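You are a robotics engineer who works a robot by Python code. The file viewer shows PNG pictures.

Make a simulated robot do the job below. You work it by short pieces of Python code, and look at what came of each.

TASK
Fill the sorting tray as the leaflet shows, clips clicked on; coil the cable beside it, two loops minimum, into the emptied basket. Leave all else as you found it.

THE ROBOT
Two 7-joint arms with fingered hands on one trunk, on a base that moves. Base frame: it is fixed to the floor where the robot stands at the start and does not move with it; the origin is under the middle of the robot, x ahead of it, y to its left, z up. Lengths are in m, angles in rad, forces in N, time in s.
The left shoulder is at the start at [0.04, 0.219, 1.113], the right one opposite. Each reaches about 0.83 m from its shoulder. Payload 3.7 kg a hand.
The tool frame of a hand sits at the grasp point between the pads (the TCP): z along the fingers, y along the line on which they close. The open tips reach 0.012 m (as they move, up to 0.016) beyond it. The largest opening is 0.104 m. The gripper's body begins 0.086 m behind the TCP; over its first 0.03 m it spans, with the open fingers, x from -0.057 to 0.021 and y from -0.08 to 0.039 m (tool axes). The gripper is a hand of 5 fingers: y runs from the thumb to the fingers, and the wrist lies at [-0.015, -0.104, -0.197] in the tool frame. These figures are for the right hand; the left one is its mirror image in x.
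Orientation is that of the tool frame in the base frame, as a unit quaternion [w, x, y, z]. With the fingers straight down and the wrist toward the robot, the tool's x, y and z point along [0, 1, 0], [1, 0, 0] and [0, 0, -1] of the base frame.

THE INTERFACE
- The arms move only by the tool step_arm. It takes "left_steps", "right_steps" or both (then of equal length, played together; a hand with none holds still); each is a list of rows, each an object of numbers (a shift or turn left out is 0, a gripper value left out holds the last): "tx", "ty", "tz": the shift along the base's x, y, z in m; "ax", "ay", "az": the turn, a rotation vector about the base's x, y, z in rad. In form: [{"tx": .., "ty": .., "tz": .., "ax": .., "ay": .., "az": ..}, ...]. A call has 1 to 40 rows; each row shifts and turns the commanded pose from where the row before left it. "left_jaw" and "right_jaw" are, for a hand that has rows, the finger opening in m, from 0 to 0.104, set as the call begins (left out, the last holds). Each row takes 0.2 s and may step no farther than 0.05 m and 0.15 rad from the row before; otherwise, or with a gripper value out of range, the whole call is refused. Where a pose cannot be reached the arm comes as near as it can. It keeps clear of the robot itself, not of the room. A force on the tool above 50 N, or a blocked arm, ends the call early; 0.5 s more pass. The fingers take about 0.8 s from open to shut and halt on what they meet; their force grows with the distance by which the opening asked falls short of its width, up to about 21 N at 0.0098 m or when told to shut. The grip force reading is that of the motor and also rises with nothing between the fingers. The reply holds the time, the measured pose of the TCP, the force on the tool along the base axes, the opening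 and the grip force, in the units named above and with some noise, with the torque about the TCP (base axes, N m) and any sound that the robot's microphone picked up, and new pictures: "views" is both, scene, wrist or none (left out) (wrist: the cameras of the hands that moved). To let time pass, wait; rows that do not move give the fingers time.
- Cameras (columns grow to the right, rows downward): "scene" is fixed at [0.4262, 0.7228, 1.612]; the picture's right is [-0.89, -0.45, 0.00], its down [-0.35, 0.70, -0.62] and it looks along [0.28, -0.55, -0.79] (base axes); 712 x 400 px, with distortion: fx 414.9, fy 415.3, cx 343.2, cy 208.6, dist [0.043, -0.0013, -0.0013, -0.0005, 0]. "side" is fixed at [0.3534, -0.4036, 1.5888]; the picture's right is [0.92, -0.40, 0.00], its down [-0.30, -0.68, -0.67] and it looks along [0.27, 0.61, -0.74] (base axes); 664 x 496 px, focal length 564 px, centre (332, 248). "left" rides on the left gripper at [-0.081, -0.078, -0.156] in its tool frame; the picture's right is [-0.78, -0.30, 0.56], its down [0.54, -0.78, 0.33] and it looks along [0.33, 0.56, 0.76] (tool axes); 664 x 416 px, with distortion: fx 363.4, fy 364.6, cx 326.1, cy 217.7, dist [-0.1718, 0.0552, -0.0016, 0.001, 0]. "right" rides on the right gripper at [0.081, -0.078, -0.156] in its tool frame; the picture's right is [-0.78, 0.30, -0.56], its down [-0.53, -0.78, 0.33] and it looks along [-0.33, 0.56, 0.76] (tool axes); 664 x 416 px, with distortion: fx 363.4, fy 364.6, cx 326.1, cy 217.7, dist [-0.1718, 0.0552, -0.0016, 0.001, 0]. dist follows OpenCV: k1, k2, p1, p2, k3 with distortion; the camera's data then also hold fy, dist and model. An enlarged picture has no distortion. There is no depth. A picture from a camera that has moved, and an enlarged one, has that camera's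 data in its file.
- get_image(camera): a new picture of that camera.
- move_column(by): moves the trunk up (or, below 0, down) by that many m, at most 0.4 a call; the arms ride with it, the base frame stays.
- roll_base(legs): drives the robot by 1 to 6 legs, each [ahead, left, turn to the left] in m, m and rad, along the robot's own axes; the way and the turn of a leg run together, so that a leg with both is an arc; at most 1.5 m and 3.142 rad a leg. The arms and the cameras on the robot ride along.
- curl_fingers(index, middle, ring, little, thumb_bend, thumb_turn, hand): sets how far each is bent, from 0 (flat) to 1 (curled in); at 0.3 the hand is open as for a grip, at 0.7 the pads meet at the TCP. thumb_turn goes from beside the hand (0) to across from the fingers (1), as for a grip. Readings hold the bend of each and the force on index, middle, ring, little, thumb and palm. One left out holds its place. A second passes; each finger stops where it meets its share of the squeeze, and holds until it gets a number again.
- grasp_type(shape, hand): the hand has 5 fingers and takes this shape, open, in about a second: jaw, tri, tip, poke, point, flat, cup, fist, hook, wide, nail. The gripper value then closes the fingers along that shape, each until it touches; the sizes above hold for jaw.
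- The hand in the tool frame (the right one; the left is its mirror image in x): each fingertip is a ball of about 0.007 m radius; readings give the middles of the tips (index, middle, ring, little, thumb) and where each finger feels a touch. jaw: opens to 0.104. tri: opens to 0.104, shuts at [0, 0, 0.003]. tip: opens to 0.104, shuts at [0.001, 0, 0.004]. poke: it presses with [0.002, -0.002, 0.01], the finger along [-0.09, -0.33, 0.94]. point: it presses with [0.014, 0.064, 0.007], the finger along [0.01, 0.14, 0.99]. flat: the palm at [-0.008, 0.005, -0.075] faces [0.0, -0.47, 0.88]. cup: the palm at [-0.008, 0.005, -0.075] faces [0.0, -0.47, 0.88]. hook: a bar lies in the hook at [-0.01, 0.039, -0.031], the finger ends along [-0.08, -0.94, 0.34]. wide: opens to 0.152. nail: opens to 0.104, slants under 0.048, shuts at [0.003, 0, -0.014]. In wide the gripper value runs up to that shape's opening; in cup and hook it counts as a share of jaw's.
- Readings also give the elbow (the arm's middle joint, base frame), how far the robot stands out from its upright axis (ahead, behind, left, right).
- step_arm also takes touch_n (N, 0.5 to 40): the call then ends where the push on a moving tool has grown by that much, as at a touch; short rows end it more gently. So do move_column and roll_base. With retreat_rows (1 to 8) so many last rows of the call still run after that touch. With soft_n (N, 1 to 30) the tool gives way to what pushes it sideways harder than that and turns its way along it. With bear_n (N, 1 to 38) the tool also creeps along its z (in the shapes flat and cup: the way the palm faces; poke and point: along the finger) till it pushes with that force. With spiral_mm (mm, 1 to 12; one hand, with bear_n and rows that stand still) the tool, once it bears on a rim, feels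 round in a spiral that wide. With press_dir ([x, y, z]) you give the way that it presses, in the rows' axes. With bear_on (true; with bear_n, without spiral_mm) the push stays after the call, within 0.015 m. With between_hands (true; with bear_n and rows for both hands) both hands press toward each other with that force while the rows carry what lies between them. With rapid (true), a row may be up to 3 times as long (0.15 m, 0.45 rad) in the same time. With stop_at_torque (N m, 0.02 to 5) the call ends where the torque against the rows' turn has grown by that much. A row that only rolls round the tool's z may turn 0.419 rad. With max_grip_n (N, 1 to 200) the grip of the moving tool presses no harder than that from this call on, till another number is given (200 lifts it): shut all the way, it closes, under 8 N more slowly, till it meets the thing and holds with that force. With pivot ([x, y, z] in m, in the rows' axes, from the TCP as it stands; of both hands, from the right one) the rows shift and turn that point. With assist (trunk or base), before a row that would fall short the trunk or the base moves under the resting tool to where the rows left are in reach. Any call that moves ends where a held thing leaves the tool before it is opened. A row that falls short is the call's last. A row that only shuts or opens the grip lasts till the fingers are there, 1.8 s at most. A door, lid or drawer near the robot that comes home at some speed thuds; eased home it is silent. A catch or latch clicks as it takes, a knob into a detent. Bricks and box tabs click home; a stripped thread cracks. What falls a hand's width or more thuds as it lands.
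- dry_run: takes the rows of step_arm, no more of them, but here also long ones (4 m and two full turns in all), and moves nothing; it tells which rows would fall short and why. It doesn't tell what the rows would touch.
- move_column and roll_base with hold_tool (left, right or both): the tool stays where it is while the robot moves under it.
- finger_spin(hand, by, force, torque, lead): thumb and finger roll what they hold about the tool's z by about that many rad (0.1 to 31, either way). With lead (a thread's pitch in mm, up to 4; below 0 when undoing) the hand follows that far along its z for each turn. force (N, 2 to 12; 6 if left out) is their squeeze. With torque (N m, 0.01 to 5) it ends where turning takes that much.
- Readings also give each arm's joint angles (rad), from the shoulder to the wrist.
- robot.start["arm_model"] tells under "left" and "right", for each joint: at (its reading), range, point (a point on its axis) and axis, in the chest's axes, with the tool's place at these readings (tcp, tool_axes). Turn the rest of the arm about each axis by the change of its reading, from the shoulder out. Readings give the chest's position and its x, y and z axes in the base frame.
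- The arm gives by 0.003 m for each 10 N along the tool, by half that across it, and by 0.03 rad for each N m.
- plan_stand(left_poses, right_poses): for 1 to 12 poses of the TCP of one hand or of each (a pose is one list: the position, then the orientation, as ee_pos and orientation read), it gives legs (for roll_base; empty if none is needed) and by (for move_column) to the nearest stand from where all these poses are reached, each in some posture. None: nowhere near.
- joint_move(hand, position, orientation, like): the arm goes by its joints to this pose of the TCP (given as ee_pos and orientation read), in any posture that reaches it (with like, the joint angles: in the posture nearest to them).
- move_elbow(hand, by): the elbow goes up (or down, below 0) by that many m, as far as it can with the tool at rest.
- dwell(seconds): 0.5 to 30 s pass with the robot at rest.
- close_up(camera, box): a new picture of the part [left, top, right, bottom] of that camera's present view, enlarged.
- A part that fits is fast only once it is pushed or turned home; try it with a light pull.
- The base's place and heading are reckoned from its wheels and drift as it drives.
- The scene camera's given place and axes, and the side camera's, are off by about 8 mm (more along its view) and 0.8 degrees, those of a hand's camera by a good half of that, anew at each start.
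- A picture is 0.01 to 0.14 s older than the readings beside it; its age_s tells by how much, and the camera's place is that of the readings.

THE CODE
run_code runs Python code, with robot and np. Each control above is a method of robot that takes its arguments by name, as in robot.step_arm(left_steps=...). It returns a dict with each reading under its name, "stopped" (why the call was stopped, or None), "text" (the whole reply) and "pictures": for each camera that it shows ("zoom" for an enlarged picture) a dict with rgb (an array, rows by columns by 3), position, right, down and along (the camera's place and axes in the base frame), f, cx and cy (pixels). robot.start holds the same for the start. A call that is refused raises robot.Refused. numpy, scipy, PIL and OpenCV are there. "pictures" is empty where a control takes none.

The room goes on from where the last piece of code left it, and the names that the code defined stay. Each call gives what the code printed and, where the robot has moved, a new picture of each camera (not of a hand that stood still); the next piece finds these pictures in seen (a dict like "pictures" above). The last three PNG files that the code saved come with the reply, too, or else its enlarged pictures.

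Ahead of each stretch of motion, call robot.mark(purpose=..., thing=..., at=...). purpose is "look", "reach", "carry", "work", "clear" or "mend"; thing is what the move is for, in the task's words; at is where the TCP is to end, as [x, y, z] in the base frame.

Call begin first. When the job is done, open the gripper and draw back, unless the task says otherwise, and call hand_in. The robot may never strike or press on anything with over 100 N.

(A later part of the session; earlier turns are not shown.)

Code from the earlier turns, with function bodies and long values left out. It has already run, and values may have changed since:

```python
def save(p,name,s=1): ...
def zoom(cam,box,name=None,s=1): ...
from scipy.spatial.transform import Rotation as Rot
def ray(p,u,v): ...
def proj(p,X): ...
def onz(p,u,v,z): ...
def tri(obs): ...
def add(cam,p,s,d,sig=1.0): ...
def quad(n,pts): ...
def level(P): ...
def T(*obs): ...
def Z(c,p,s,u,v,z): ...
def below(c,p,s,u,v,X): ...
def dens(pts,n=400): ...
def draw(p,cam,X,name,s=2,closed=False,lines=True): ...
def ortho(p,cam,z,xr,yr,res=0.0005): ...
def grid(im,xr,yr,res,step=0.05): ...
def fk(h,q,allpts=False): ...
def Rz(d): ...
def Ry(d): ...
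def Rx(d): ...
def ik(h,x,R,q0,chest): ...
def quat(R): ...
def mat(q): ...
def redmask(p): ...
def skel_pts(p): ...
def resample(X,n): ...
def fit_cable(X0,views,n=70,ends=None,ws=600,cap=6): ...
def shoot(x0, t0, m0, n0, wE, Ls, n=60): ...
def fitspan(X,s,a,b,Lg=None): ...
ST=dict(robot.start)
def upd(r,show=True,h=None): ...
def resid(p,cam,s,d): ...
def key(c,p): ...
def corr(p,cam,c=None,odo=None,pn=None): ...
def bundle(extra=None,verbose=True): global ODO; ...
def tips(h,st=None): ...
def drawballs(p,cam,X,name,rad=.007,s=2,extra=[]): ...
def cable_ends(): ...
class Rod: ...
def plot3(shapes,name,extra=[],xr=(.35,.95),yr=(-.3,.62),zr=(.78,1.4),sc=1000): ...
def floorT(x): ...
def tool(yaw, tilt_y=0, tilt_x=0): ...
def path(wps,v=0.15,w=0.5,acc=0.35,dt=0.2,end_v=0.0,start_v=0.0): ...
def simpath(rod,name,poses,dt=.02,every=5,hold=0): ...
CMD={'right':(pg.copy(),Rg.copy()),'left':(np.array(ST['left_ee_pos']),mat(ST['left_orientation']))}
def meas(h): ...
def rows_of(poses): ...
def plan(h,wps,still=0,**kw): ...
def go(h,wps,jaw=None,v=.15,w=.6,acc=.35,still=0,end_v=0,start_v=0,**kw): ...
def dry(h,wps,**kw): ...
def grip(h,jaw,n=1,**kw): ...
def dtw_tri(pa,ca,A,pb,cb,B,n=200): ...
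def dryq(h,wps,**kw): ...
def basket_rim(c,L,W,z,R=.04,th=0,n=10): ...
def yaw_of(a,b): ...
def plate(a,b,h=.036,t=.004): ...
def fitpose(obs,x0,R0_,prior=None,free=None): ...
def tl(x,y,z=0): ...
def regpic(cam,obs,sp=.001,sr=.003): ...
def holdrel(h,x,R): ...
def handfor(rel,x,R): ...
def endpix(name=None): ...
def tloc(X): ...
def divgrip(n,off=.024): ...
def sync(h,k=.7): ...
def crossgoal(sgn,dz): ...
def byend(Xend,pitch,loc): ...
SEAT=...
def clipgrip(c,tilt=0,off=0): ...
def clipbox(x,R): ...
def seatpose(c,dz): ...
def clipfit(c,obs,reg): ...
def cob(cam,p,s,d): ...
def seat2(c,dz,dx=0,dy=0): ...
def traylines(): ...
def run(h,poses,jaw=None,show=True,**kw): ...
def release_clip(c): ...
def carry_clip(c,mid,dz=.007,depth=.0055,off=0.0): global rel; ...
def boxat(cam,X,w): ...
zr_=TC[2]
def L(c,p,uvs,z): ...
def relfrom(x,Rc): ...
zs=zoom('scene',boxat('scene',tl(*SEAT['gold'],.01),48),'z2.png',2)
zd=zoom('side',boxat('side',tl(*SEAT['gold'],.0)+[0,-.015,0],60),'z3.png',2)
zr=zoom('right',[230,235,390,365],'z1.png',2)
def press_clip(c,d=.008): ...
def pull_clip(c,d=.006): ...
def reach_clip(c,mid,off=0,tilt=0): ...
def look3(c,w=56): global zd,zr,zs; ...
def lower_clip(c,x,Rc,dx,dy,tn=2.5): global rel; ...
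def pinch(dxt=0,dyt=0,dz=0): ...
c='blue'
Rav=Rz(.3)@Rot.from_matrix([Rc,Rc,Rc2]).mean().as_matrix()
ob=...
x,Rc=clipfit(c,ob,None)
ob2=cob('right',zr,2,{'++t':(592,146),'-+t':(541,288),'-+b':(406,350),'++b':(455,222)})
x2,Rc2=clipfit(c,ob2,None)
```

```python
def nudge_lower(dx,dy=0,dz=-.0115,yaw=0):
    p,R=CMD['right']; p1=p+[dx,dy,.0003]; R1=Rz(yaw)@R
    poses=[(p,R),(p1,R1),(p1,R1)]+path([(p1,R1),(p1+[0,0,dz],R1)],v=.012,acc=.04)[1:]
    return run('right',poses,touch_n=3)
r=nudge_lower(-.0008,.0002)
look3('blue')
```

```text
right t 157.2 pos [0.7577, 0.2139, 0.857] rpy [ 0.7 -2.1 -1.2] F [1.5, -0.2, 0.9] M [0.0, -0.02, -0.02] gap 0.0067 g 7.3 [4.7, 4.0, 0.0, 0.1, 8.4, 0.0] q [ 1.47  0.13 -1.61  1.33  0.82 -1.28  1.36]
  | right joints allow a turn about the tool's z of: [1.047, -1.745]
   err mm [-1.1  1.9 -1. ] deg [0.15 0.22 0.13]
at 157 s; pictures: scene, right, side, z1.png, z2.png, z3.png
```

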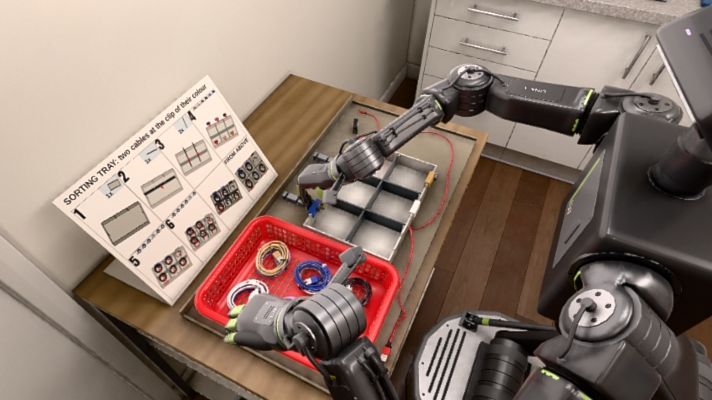

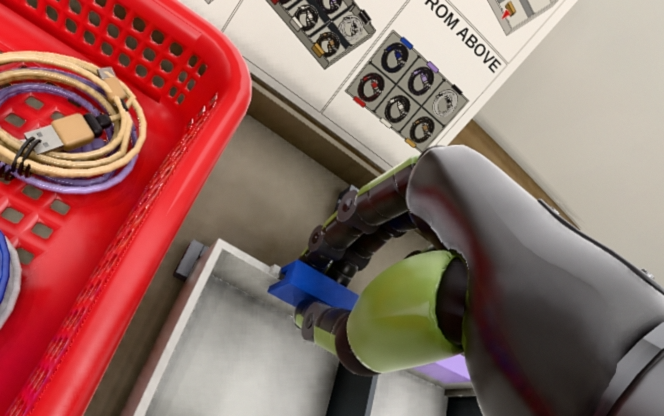

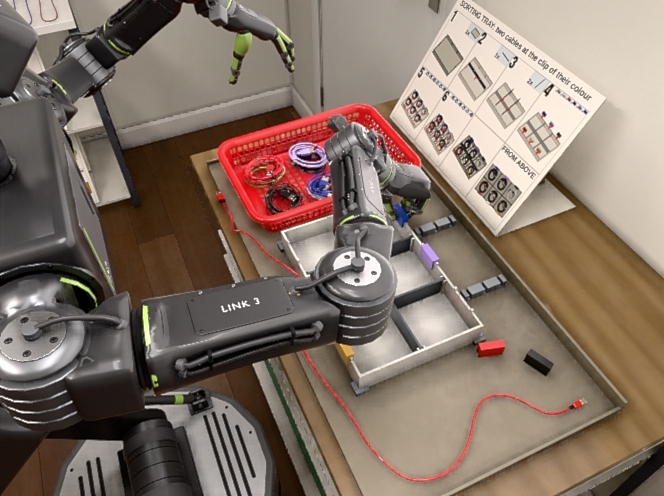

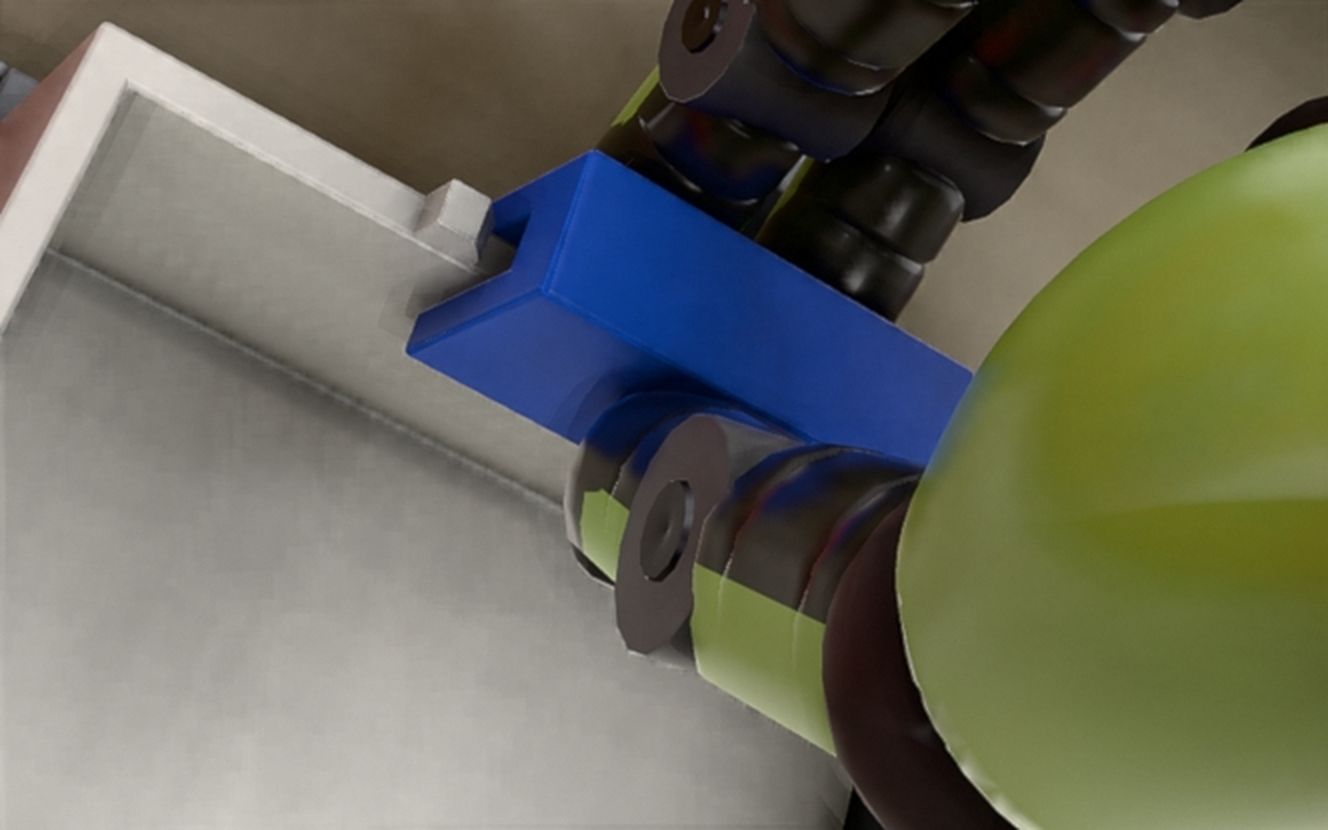

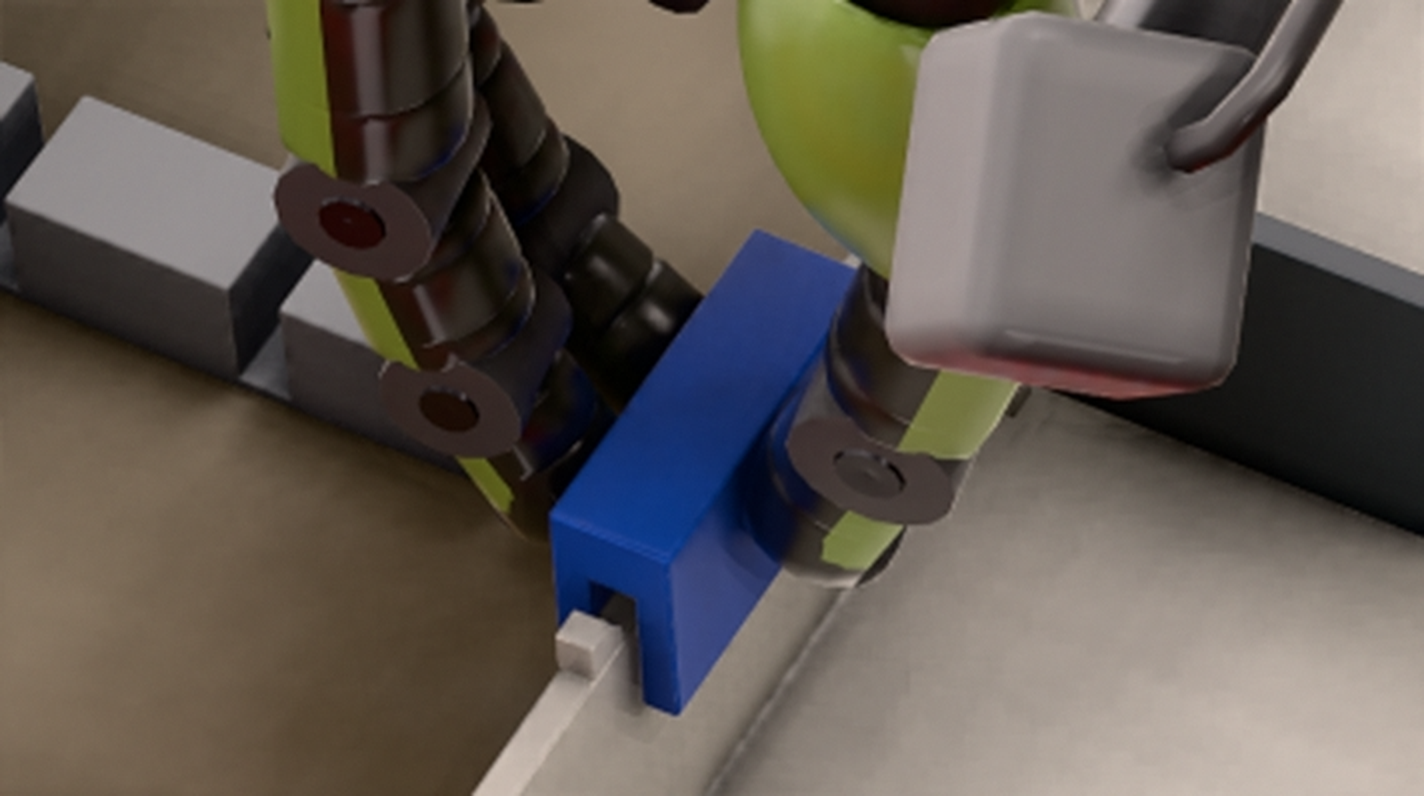

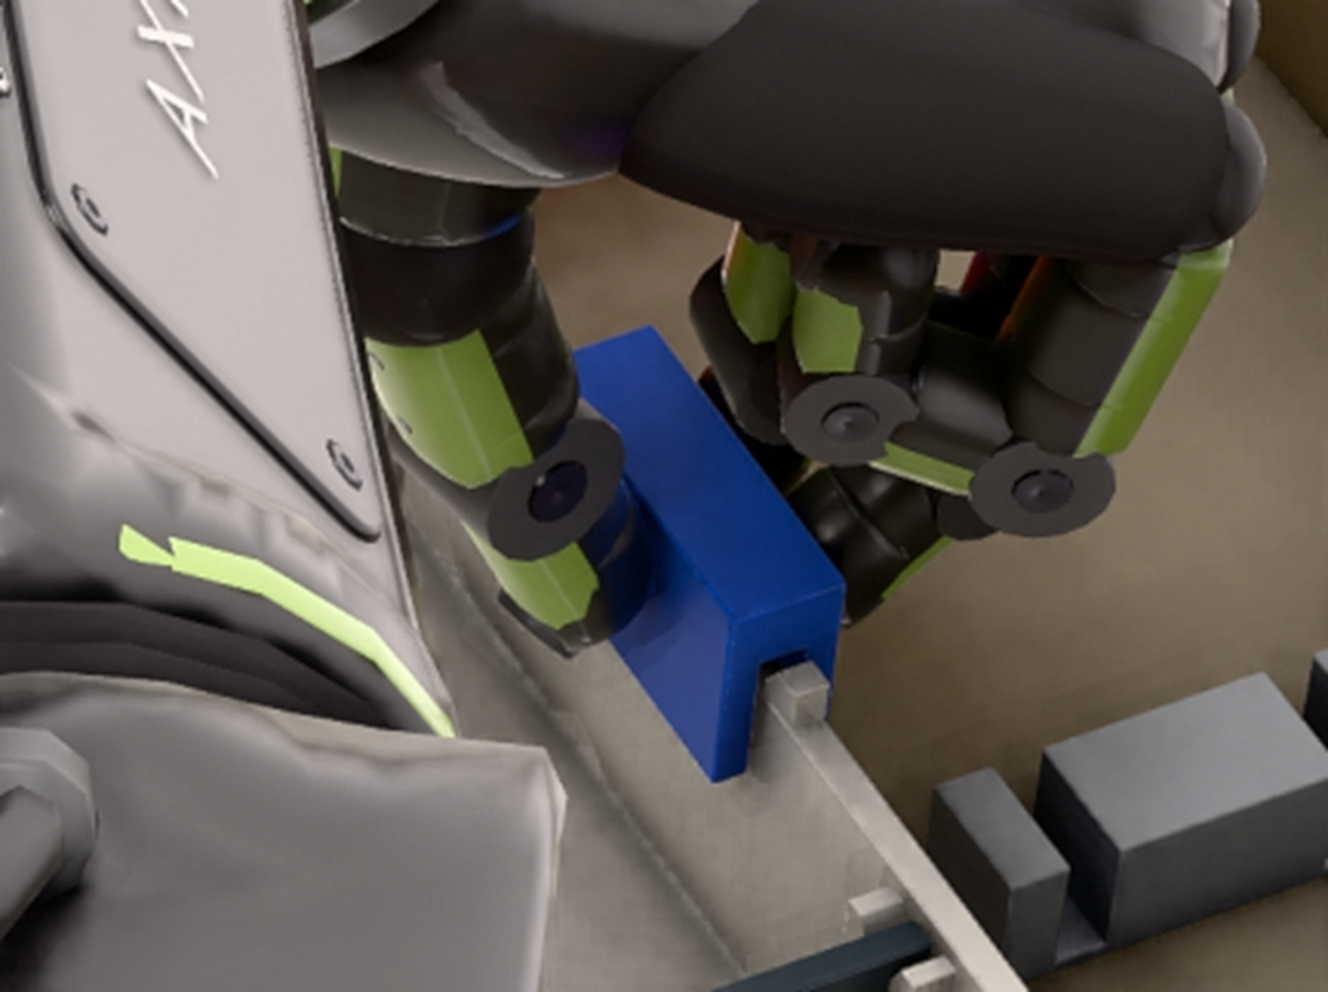

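```python
r=press_clip('blue',.010)
if 'snap' in r['text']: 
    r=pull_clip('blue',min(.0085,.003+.00065*r['right_force'][2]))
```

```text
right t 159.0 pos [0.7582, 0.2134, 0.8531] rpy [ 0.9 -2.3 -1.3] F [-1.2, -0.2, 8.1] M [0.02, 0.03, -0.02] gap 0.006 g 13.9 [7.9, 7.1, 0.1, 0.0, 15.5, 0.0] q [ 1.45  0.12 -1.62  1.32  0.8  -1.27  1.36]
  | right joints allow a turn about the tool's z of: [1.047, -1.745]
  | heard: snap
   err mm [-0.6  1.4  5.1] deg [ 0.39 -0.02  0.06]
right t 160.4 pos [0.7573, 0.2125, 0.8548] rpy [ 0.8 -2.2 -1.1] F [0.1, 1.1, -2.7] M [0.02, -0.01, 0.03] gap 0.0055 g 13.8 [6.9, 6.5, 0.0, 0.0, 13.4, 0.0] q [ 1.46  0.13 -1.61  1.33  0.81 -1.28  1.36]
  | right joints allow a turn about the tool's z of: [1.047, -1.745]
   err mm [-1.5  0.5 -1.5] deg [0.23 0.14 0.22]
mean force [0.55, 1.32, -2.74]
at 160 s; pictures: scene, right, side
```

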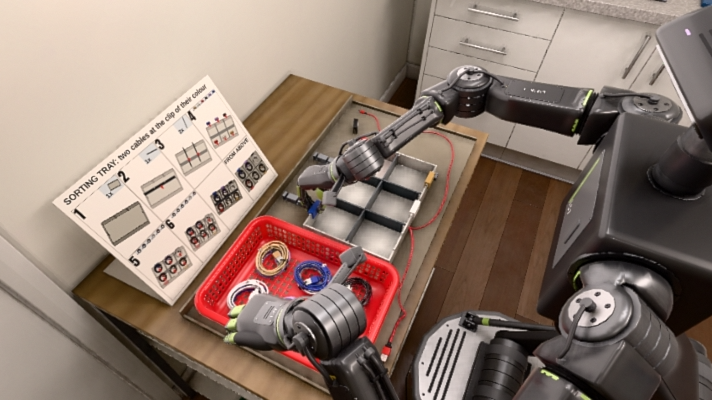

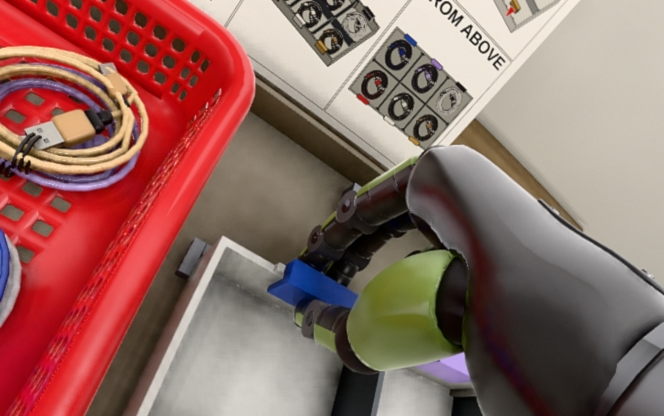

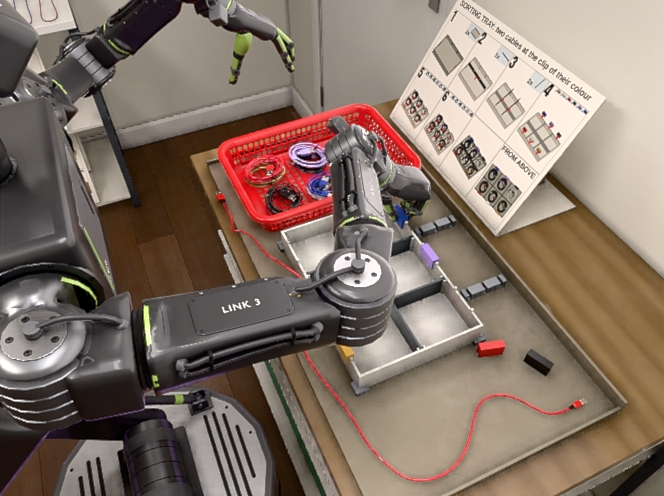

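```python
pg,Rg=clipgrip('black'); p,R=CMD['right']
mid=[(np.array([.785,.03,.905]),tool(12))]
t=dryq('right',[(p+[0,0,.03],R)]+mid+[(pg+[0,0,.035],Rg),(pg,Rg)]); print(t)
if t.startswith('every'):
    release_clip('blue'); print(ST['right_fingertips'])
    pg,Rg=reach_clip('black',mid)
```

```text
every row is in reach
right t 161.9 pos [0.7589, 0.2129, 0.8578] rpy [ 0.8 -2.2 -1.1] F [0.1, -0.4, -0.3] M [-0.02, 0.01, 0.0] gap 0.0235 g 0.1 [0.0, 0.0, 0.1, 0.0, 0.0, 0.0] q [ 1.46  0.12 -1.61  1.32  0.81 -1.28  1.35]
  | right joints allow a turn about the tool's z of: [1.047, -1.745]
   err mm [1.1 0.5 0.6] deg [0.15 0.09 0.14]
[[0.0095, 0.018, 0.0039], [-0.0078, 0.0174, 0.0021], [-0.0243, -0.0071, -0.0579], [-0.0381, -0.009, -0.0616], [0.0005, -0.0181, 0.0027]]
right t 165.3 pos [0.8164, -0.1312, 0.8268] rpy [ 0.4 -0.2 23. ] F [-0.7, -0.5, -0.1] M [-0.02, 0.01, 0.0] gap 0.0235 g 0.1 [0.0, 0.1, 0.0, 0.0, 0.0, 0.0] q [ 1.33  0.77 -1.42  1.09  1.51 -0.83 -0.13]
  | right joints allow a turn about the tool's z of: [1.92, -0.698]
   err mm [ 0.3 -1.1 -0.1] deg [ 0.41  0.   -0.07]
tool-frame offset of the target [ 1.1  0.1 -0.1]
at 165 s; pictures: scene, right, side, z.png
```

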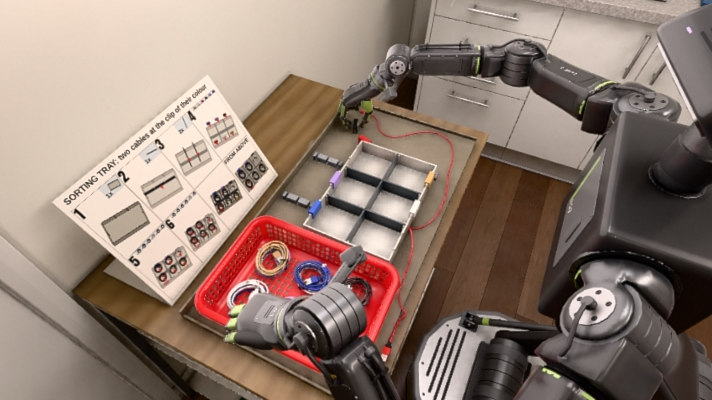

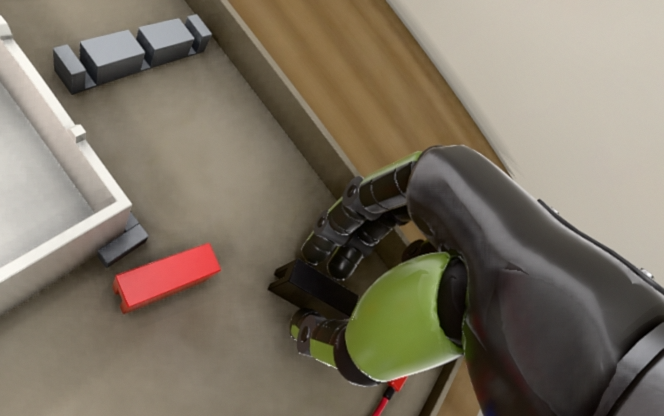

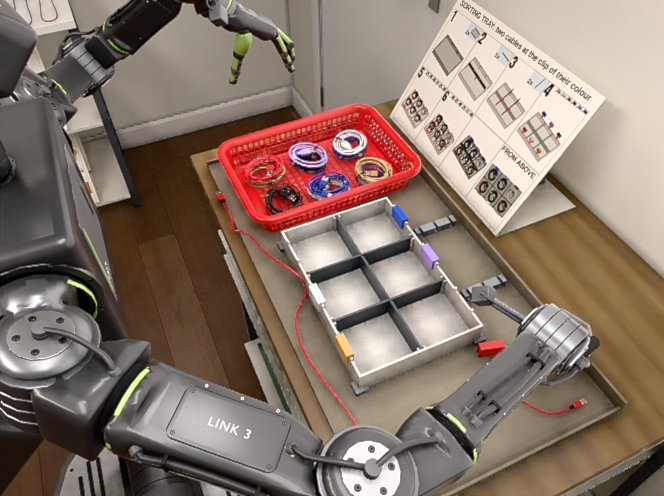

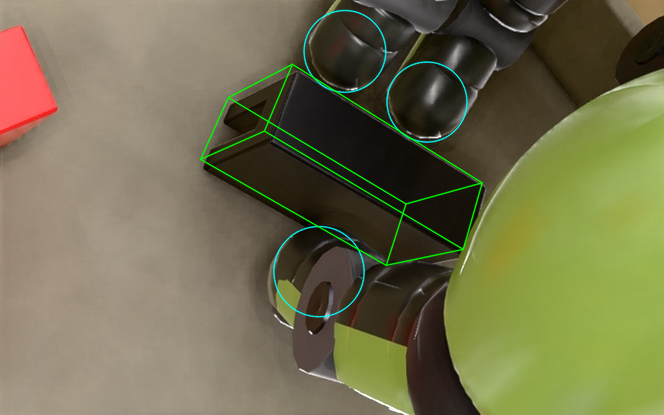

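```python
pinch(0,0)
r=carry_clip('black',[(np.array([.795,-.085,.885]),tool(14))],depth=.005,off=0)
def look3(c,w=56,g=1):
    global zr,zs,zd
    zr=zoom('right',[230,235,390,365]); zs=zoom('scene',boxat('scene',tl(*SEAT[c],.012),w)); zd=zoom('side',boxat('side',tl(*SEAT[c],.008),int(w*1.3)))
    for z_,n in ((zr,'z1.png'),(zs,'z2.png'),(zd,'z3.png')):
        save(dict(rgb=255*(np.asarray(z_['rgb'])/255.)**g),n,2)
look3('black',g=.55)
```

```text
right t 167.1 pos [0.8163, -0.1312, 0.8269] rpy [ 0.2 -0.1 23. ] F [0.8, -0.3, 0.1] M [-0.03, -0.02, 0.02] gap 0.0084 g 7.8 [3.5, 3.5, 0.1, 0.0, 7.0, 0.1] q [ 1.33  0.77 -1.42  1.09  1.51 -0.83 -0.12]
  | right joints allow a turn about the tool's z of: [1.92, -0.698]
   err mm [ 0.2 -1.1 -0. ] deg [ 0.25 -0.03 -0.07]
right t 169.6 pos [0.7596, 0.0029, 0.8754] rpy [ 0.2 -0.   0.5] F [0.0, 0.3, -0.4] M [-0.01, 0.0, 0.01] gap 0.0084 g 8.2 [3.5, 3.6, 0.0, 0.0, 7.0, 0.1] q [ 1.49  0.69 -1.56  1.62  0.96 -1.16  1.05]
  | right joints allow a turn about the tool's z of: [2.094, -1.92]
   err mm [0.8 1.8 0.7] deg [ 0.16  0.   -0.09]
at 170 s; pictures: scene, right, side, z1.png, z2.png, z3.png
```

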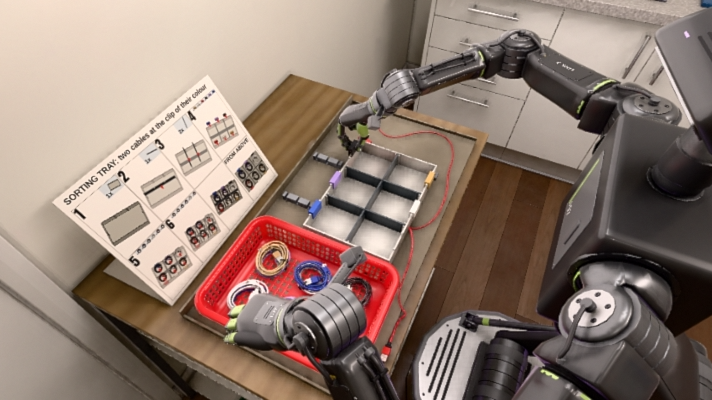

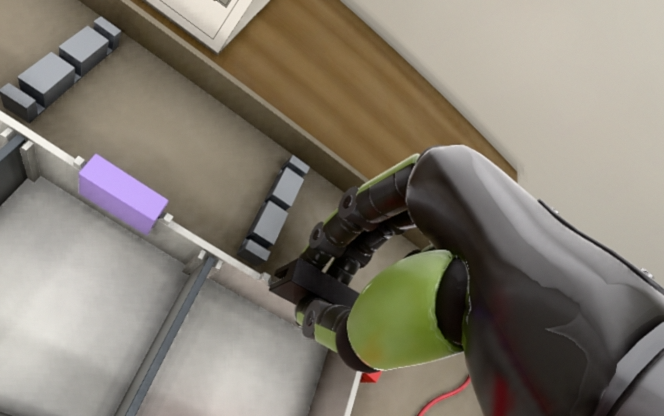

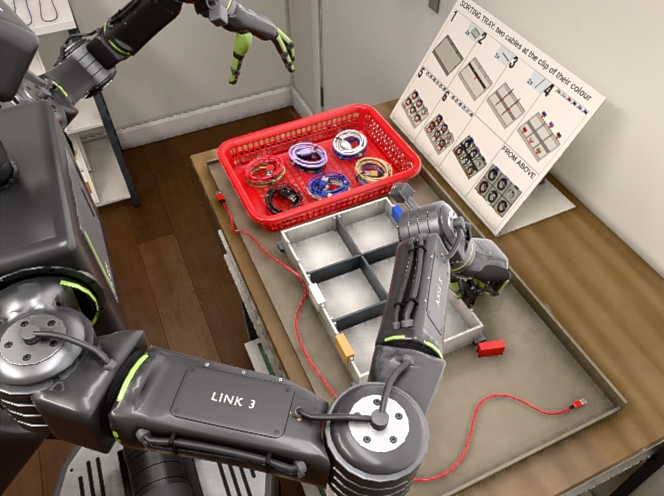

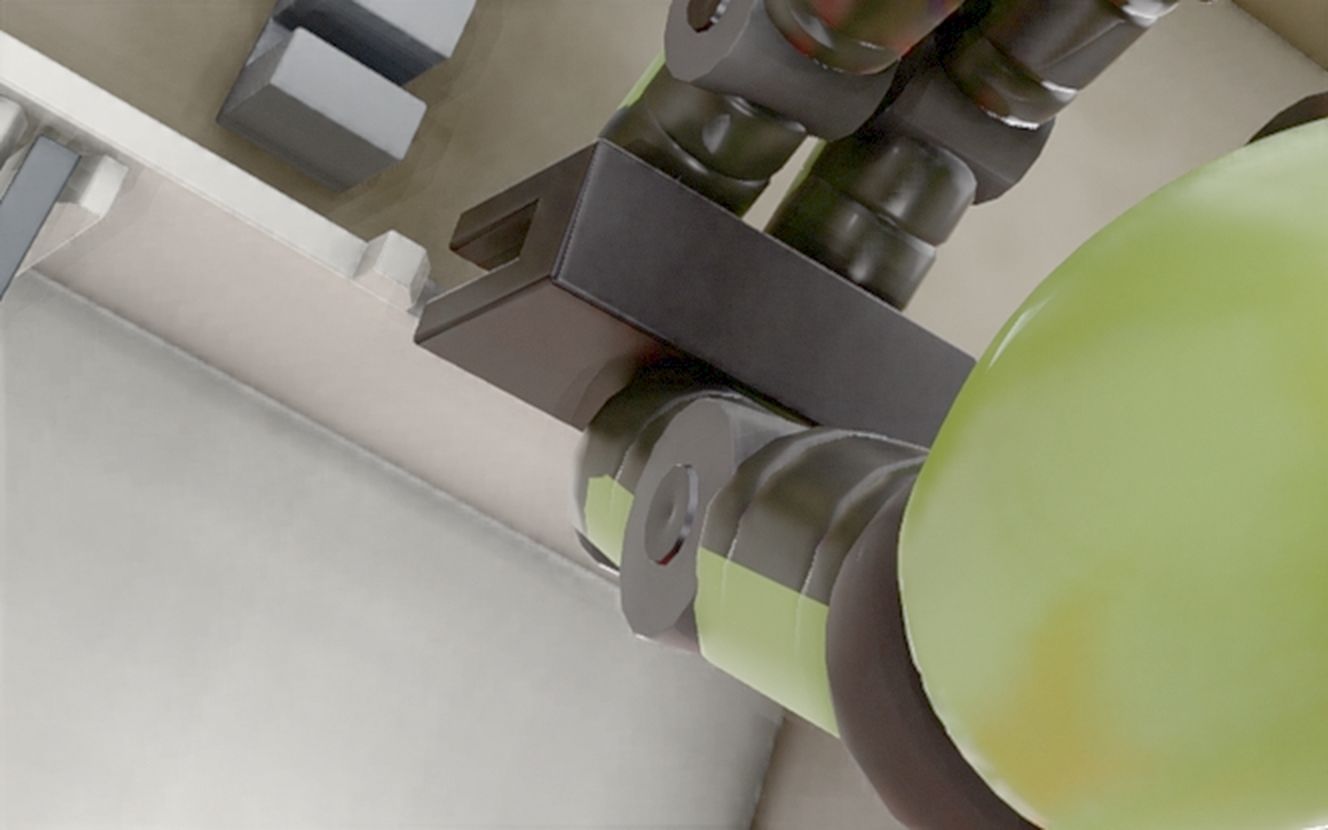

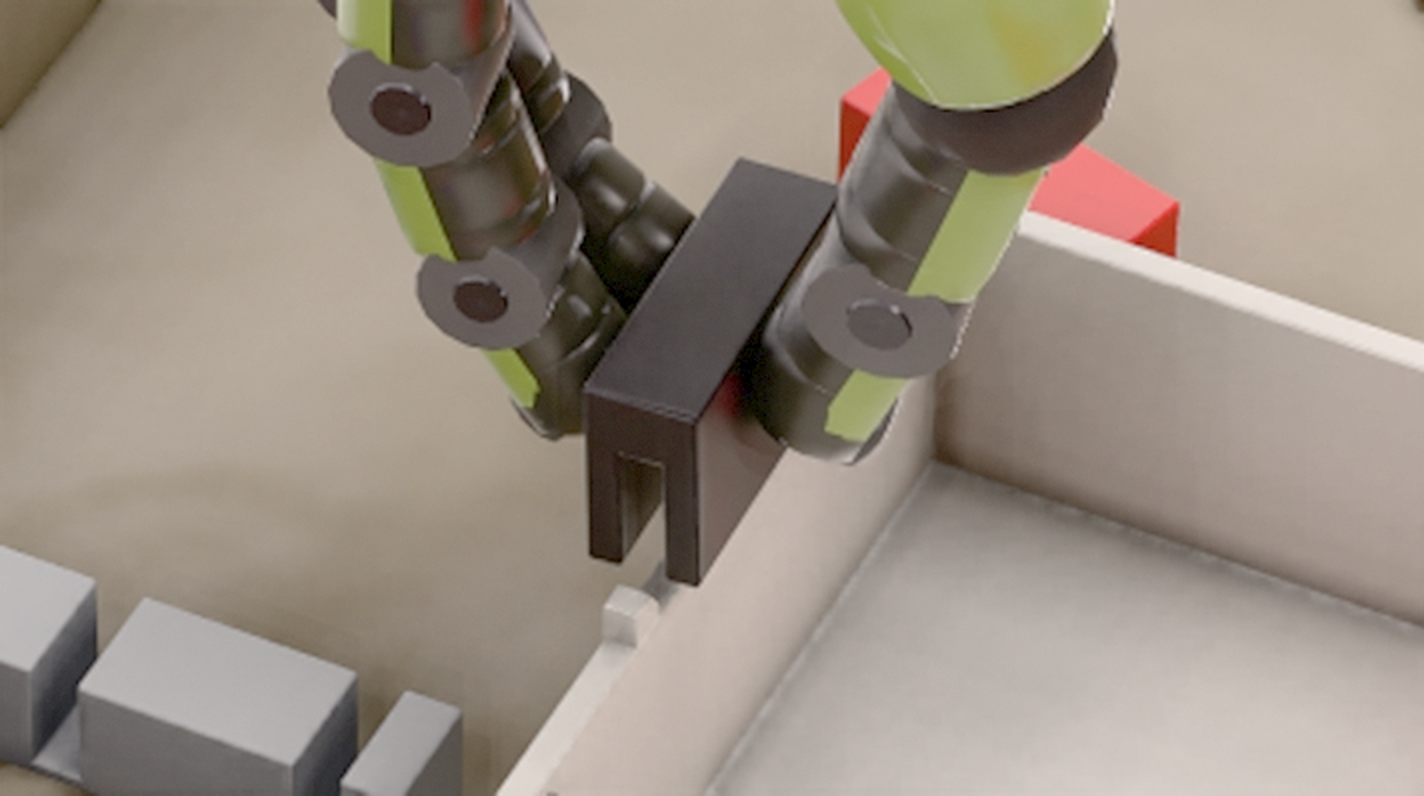

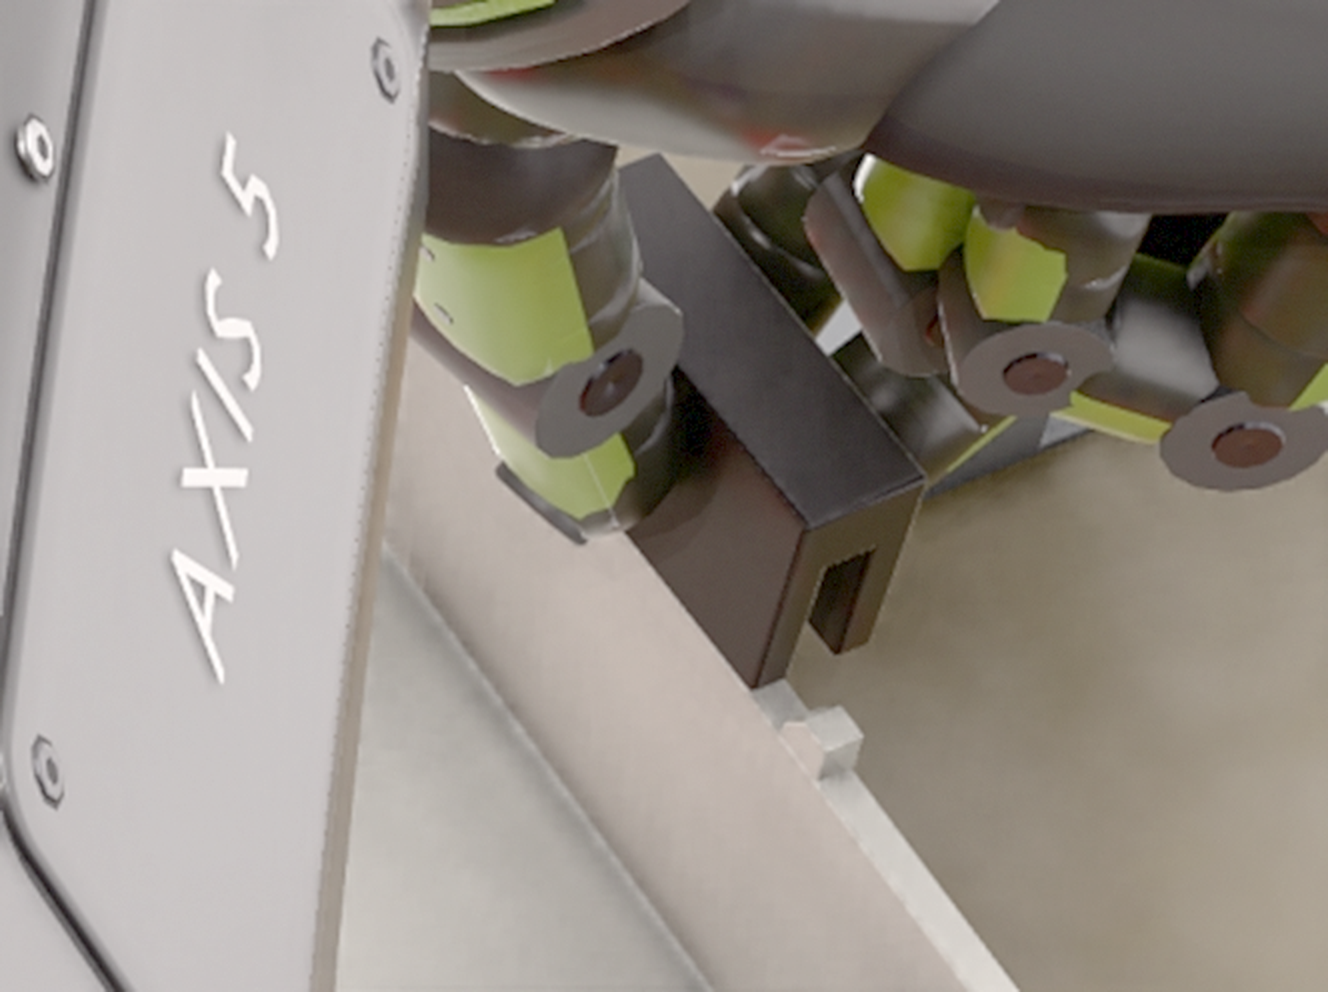

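```python
c='black'; s0=np.array([*SEAT[c],0])*1000
ob=cob('scene',zs,2,{'++t':(584,386),'-+t':(695,421),'++b':(589,554),'-+b':(699,587),'+-t':(740,157)})+cob('side',zd,2,{'--t':(807,529),'+-t':(926,479),'--b':(753,690),'+-b':(869,642),'++t':(660,154)})
x,Rc=clipfit(c,ob,None)
print('nub tops'); L('scene',zs,[(619,583),(655,595),(603,607),(638,618)],zr_+.005); L('side',zd,[(806,720),(843,705),(865,737),(826,752)],zr_+.005)
print('wall edges'); L('scene',zs,[(603,639),(638,648),(496,797),(533,797)],zr_); L('side',zd,[(817,783),(853,769),(1021,992),(964,992)],zr_)
ob2=cob('right',zr,2,{'++t':(600,138),'-+t':(552,278),'-+b':(413,340),'++b':(461,213)})+[]
x2,Rc2=clipfit(c,ob2,None)
L('right',zr,[(392,228),(428,249),(409,286),(373,266)],zr_+.005);L('right',zr,[(0,82),(352,280),(0,30),(367,242)],zr_)
```

```text
res [ 1.6  1.6  0.4  0.3  0.6 -0.1 -1.  -0.3  0.8  0.6  0.4 -0.5  0.8  0.2 -0.6  0.1  0.2 -0.2  1.3 -1. ] scale [ 0.0275 -0.0042  0.0294]
bottom centre rel seat [1.05 0.95 7.33] top [ 1.8   0.81 29.81] rpy [0.43 1.89 1.49]
nub tops
   scene (619, 583) [ 2.77 21.78  5.  ]
   scene (655, 595) [-1.39 21.69  5.  ]
   scene (603, 607) [ 2.7  25.75  5.  ]
   scene (638, 618) [-1.29 25.57  5.  ]
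   side (806, 720) [ -1.19 -22.49   5.  ]
   side (843, 705) [  2.59 -22.49   5.  ]
   side (865, 737) [  2.42 -26.11   5.  ]
   side (826, 752) [ -1.51 -26.04   5.  ]
wall edges
   scene (603, 639) [ 2.78 25.44  0.  ]
   scene (638, 648) [-1.1  24.99  0.  ]
   scene (496, 797) [ 2.55 51.27  0.  ]
   scene (533, 797) [-0.88 49.54  0.  ]
   side (817, 783) [ -1.25 -25.85   0.  ]
   side (853, 769) [  2.4 -25.9   0. ]
   side (1021, 992) [  2.39 -51.22   0.  ]
   side (964, 992) [ -2.   -49.21   0.  ]
res [-0.1  0.3  0.1 -0.3 -0.1  0.4  0.1 -0.4] scale [-0.0035  0.      0.0034]
bottom centre rel seat [-0.98  1.82 11.55] top [-0.13  1.66 34.03] rpy [0.5  2.15 2.46]
   right (392, 228) [ 2.54 24.7   5.  ]
   right (428, 249) [ 2.55 21.    5.  ]
   right (409, 286) [-1.19 21.19  5.  ]
   right (373, 266) [-1.25 24.81  5.  ]
   right (0, 82) [-1.56 58.27  0.  ]
   right (352, 280) [-1.28 24.46  0.  ]
   right (0, 30) [ 2.27 60.39  0.  ]
   right (367, 242) [ 2.38 24.68  0.  ]
at 170 s; pictures: none, as the robot has not moved
```

```python
Rav=Rot.from_matrix([Rc,Rc,Rc2]).mean().as_matrix()
r=lower_clip('black',x,Rav,.0004,-.0003)
look3('black',g=.55)
```

```text
cmd [0.7588 0.0011 0.8747] -> [ 0.7576 -0.      0.8674] meas [0.7596 0.0029 0.8754]
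right t 171.7 pos [0.7581, -0.0006, 0.8573] rpy [-0.2 -2.  -1.3] F [1.2, -0.1, 0.4] M [-0.01, -0.01, 0.05] gap 0.0098 g 8.0 [3.9, 4.2, 0.0, 0.1, 7.1, 0.1] q [ 1.45  0.7  -1.58  1.65  0.86 -1.15  1.13]
  | right joints allow a turn about the tool's z of: [2.094, -2.094]
   err mm [ 0.5 -0.6 -0.1] deg [ 0.17 -0.04 -0.06]
at 172 s; pictures: scene, right, side, z1.png, z2.png, z3.png
```

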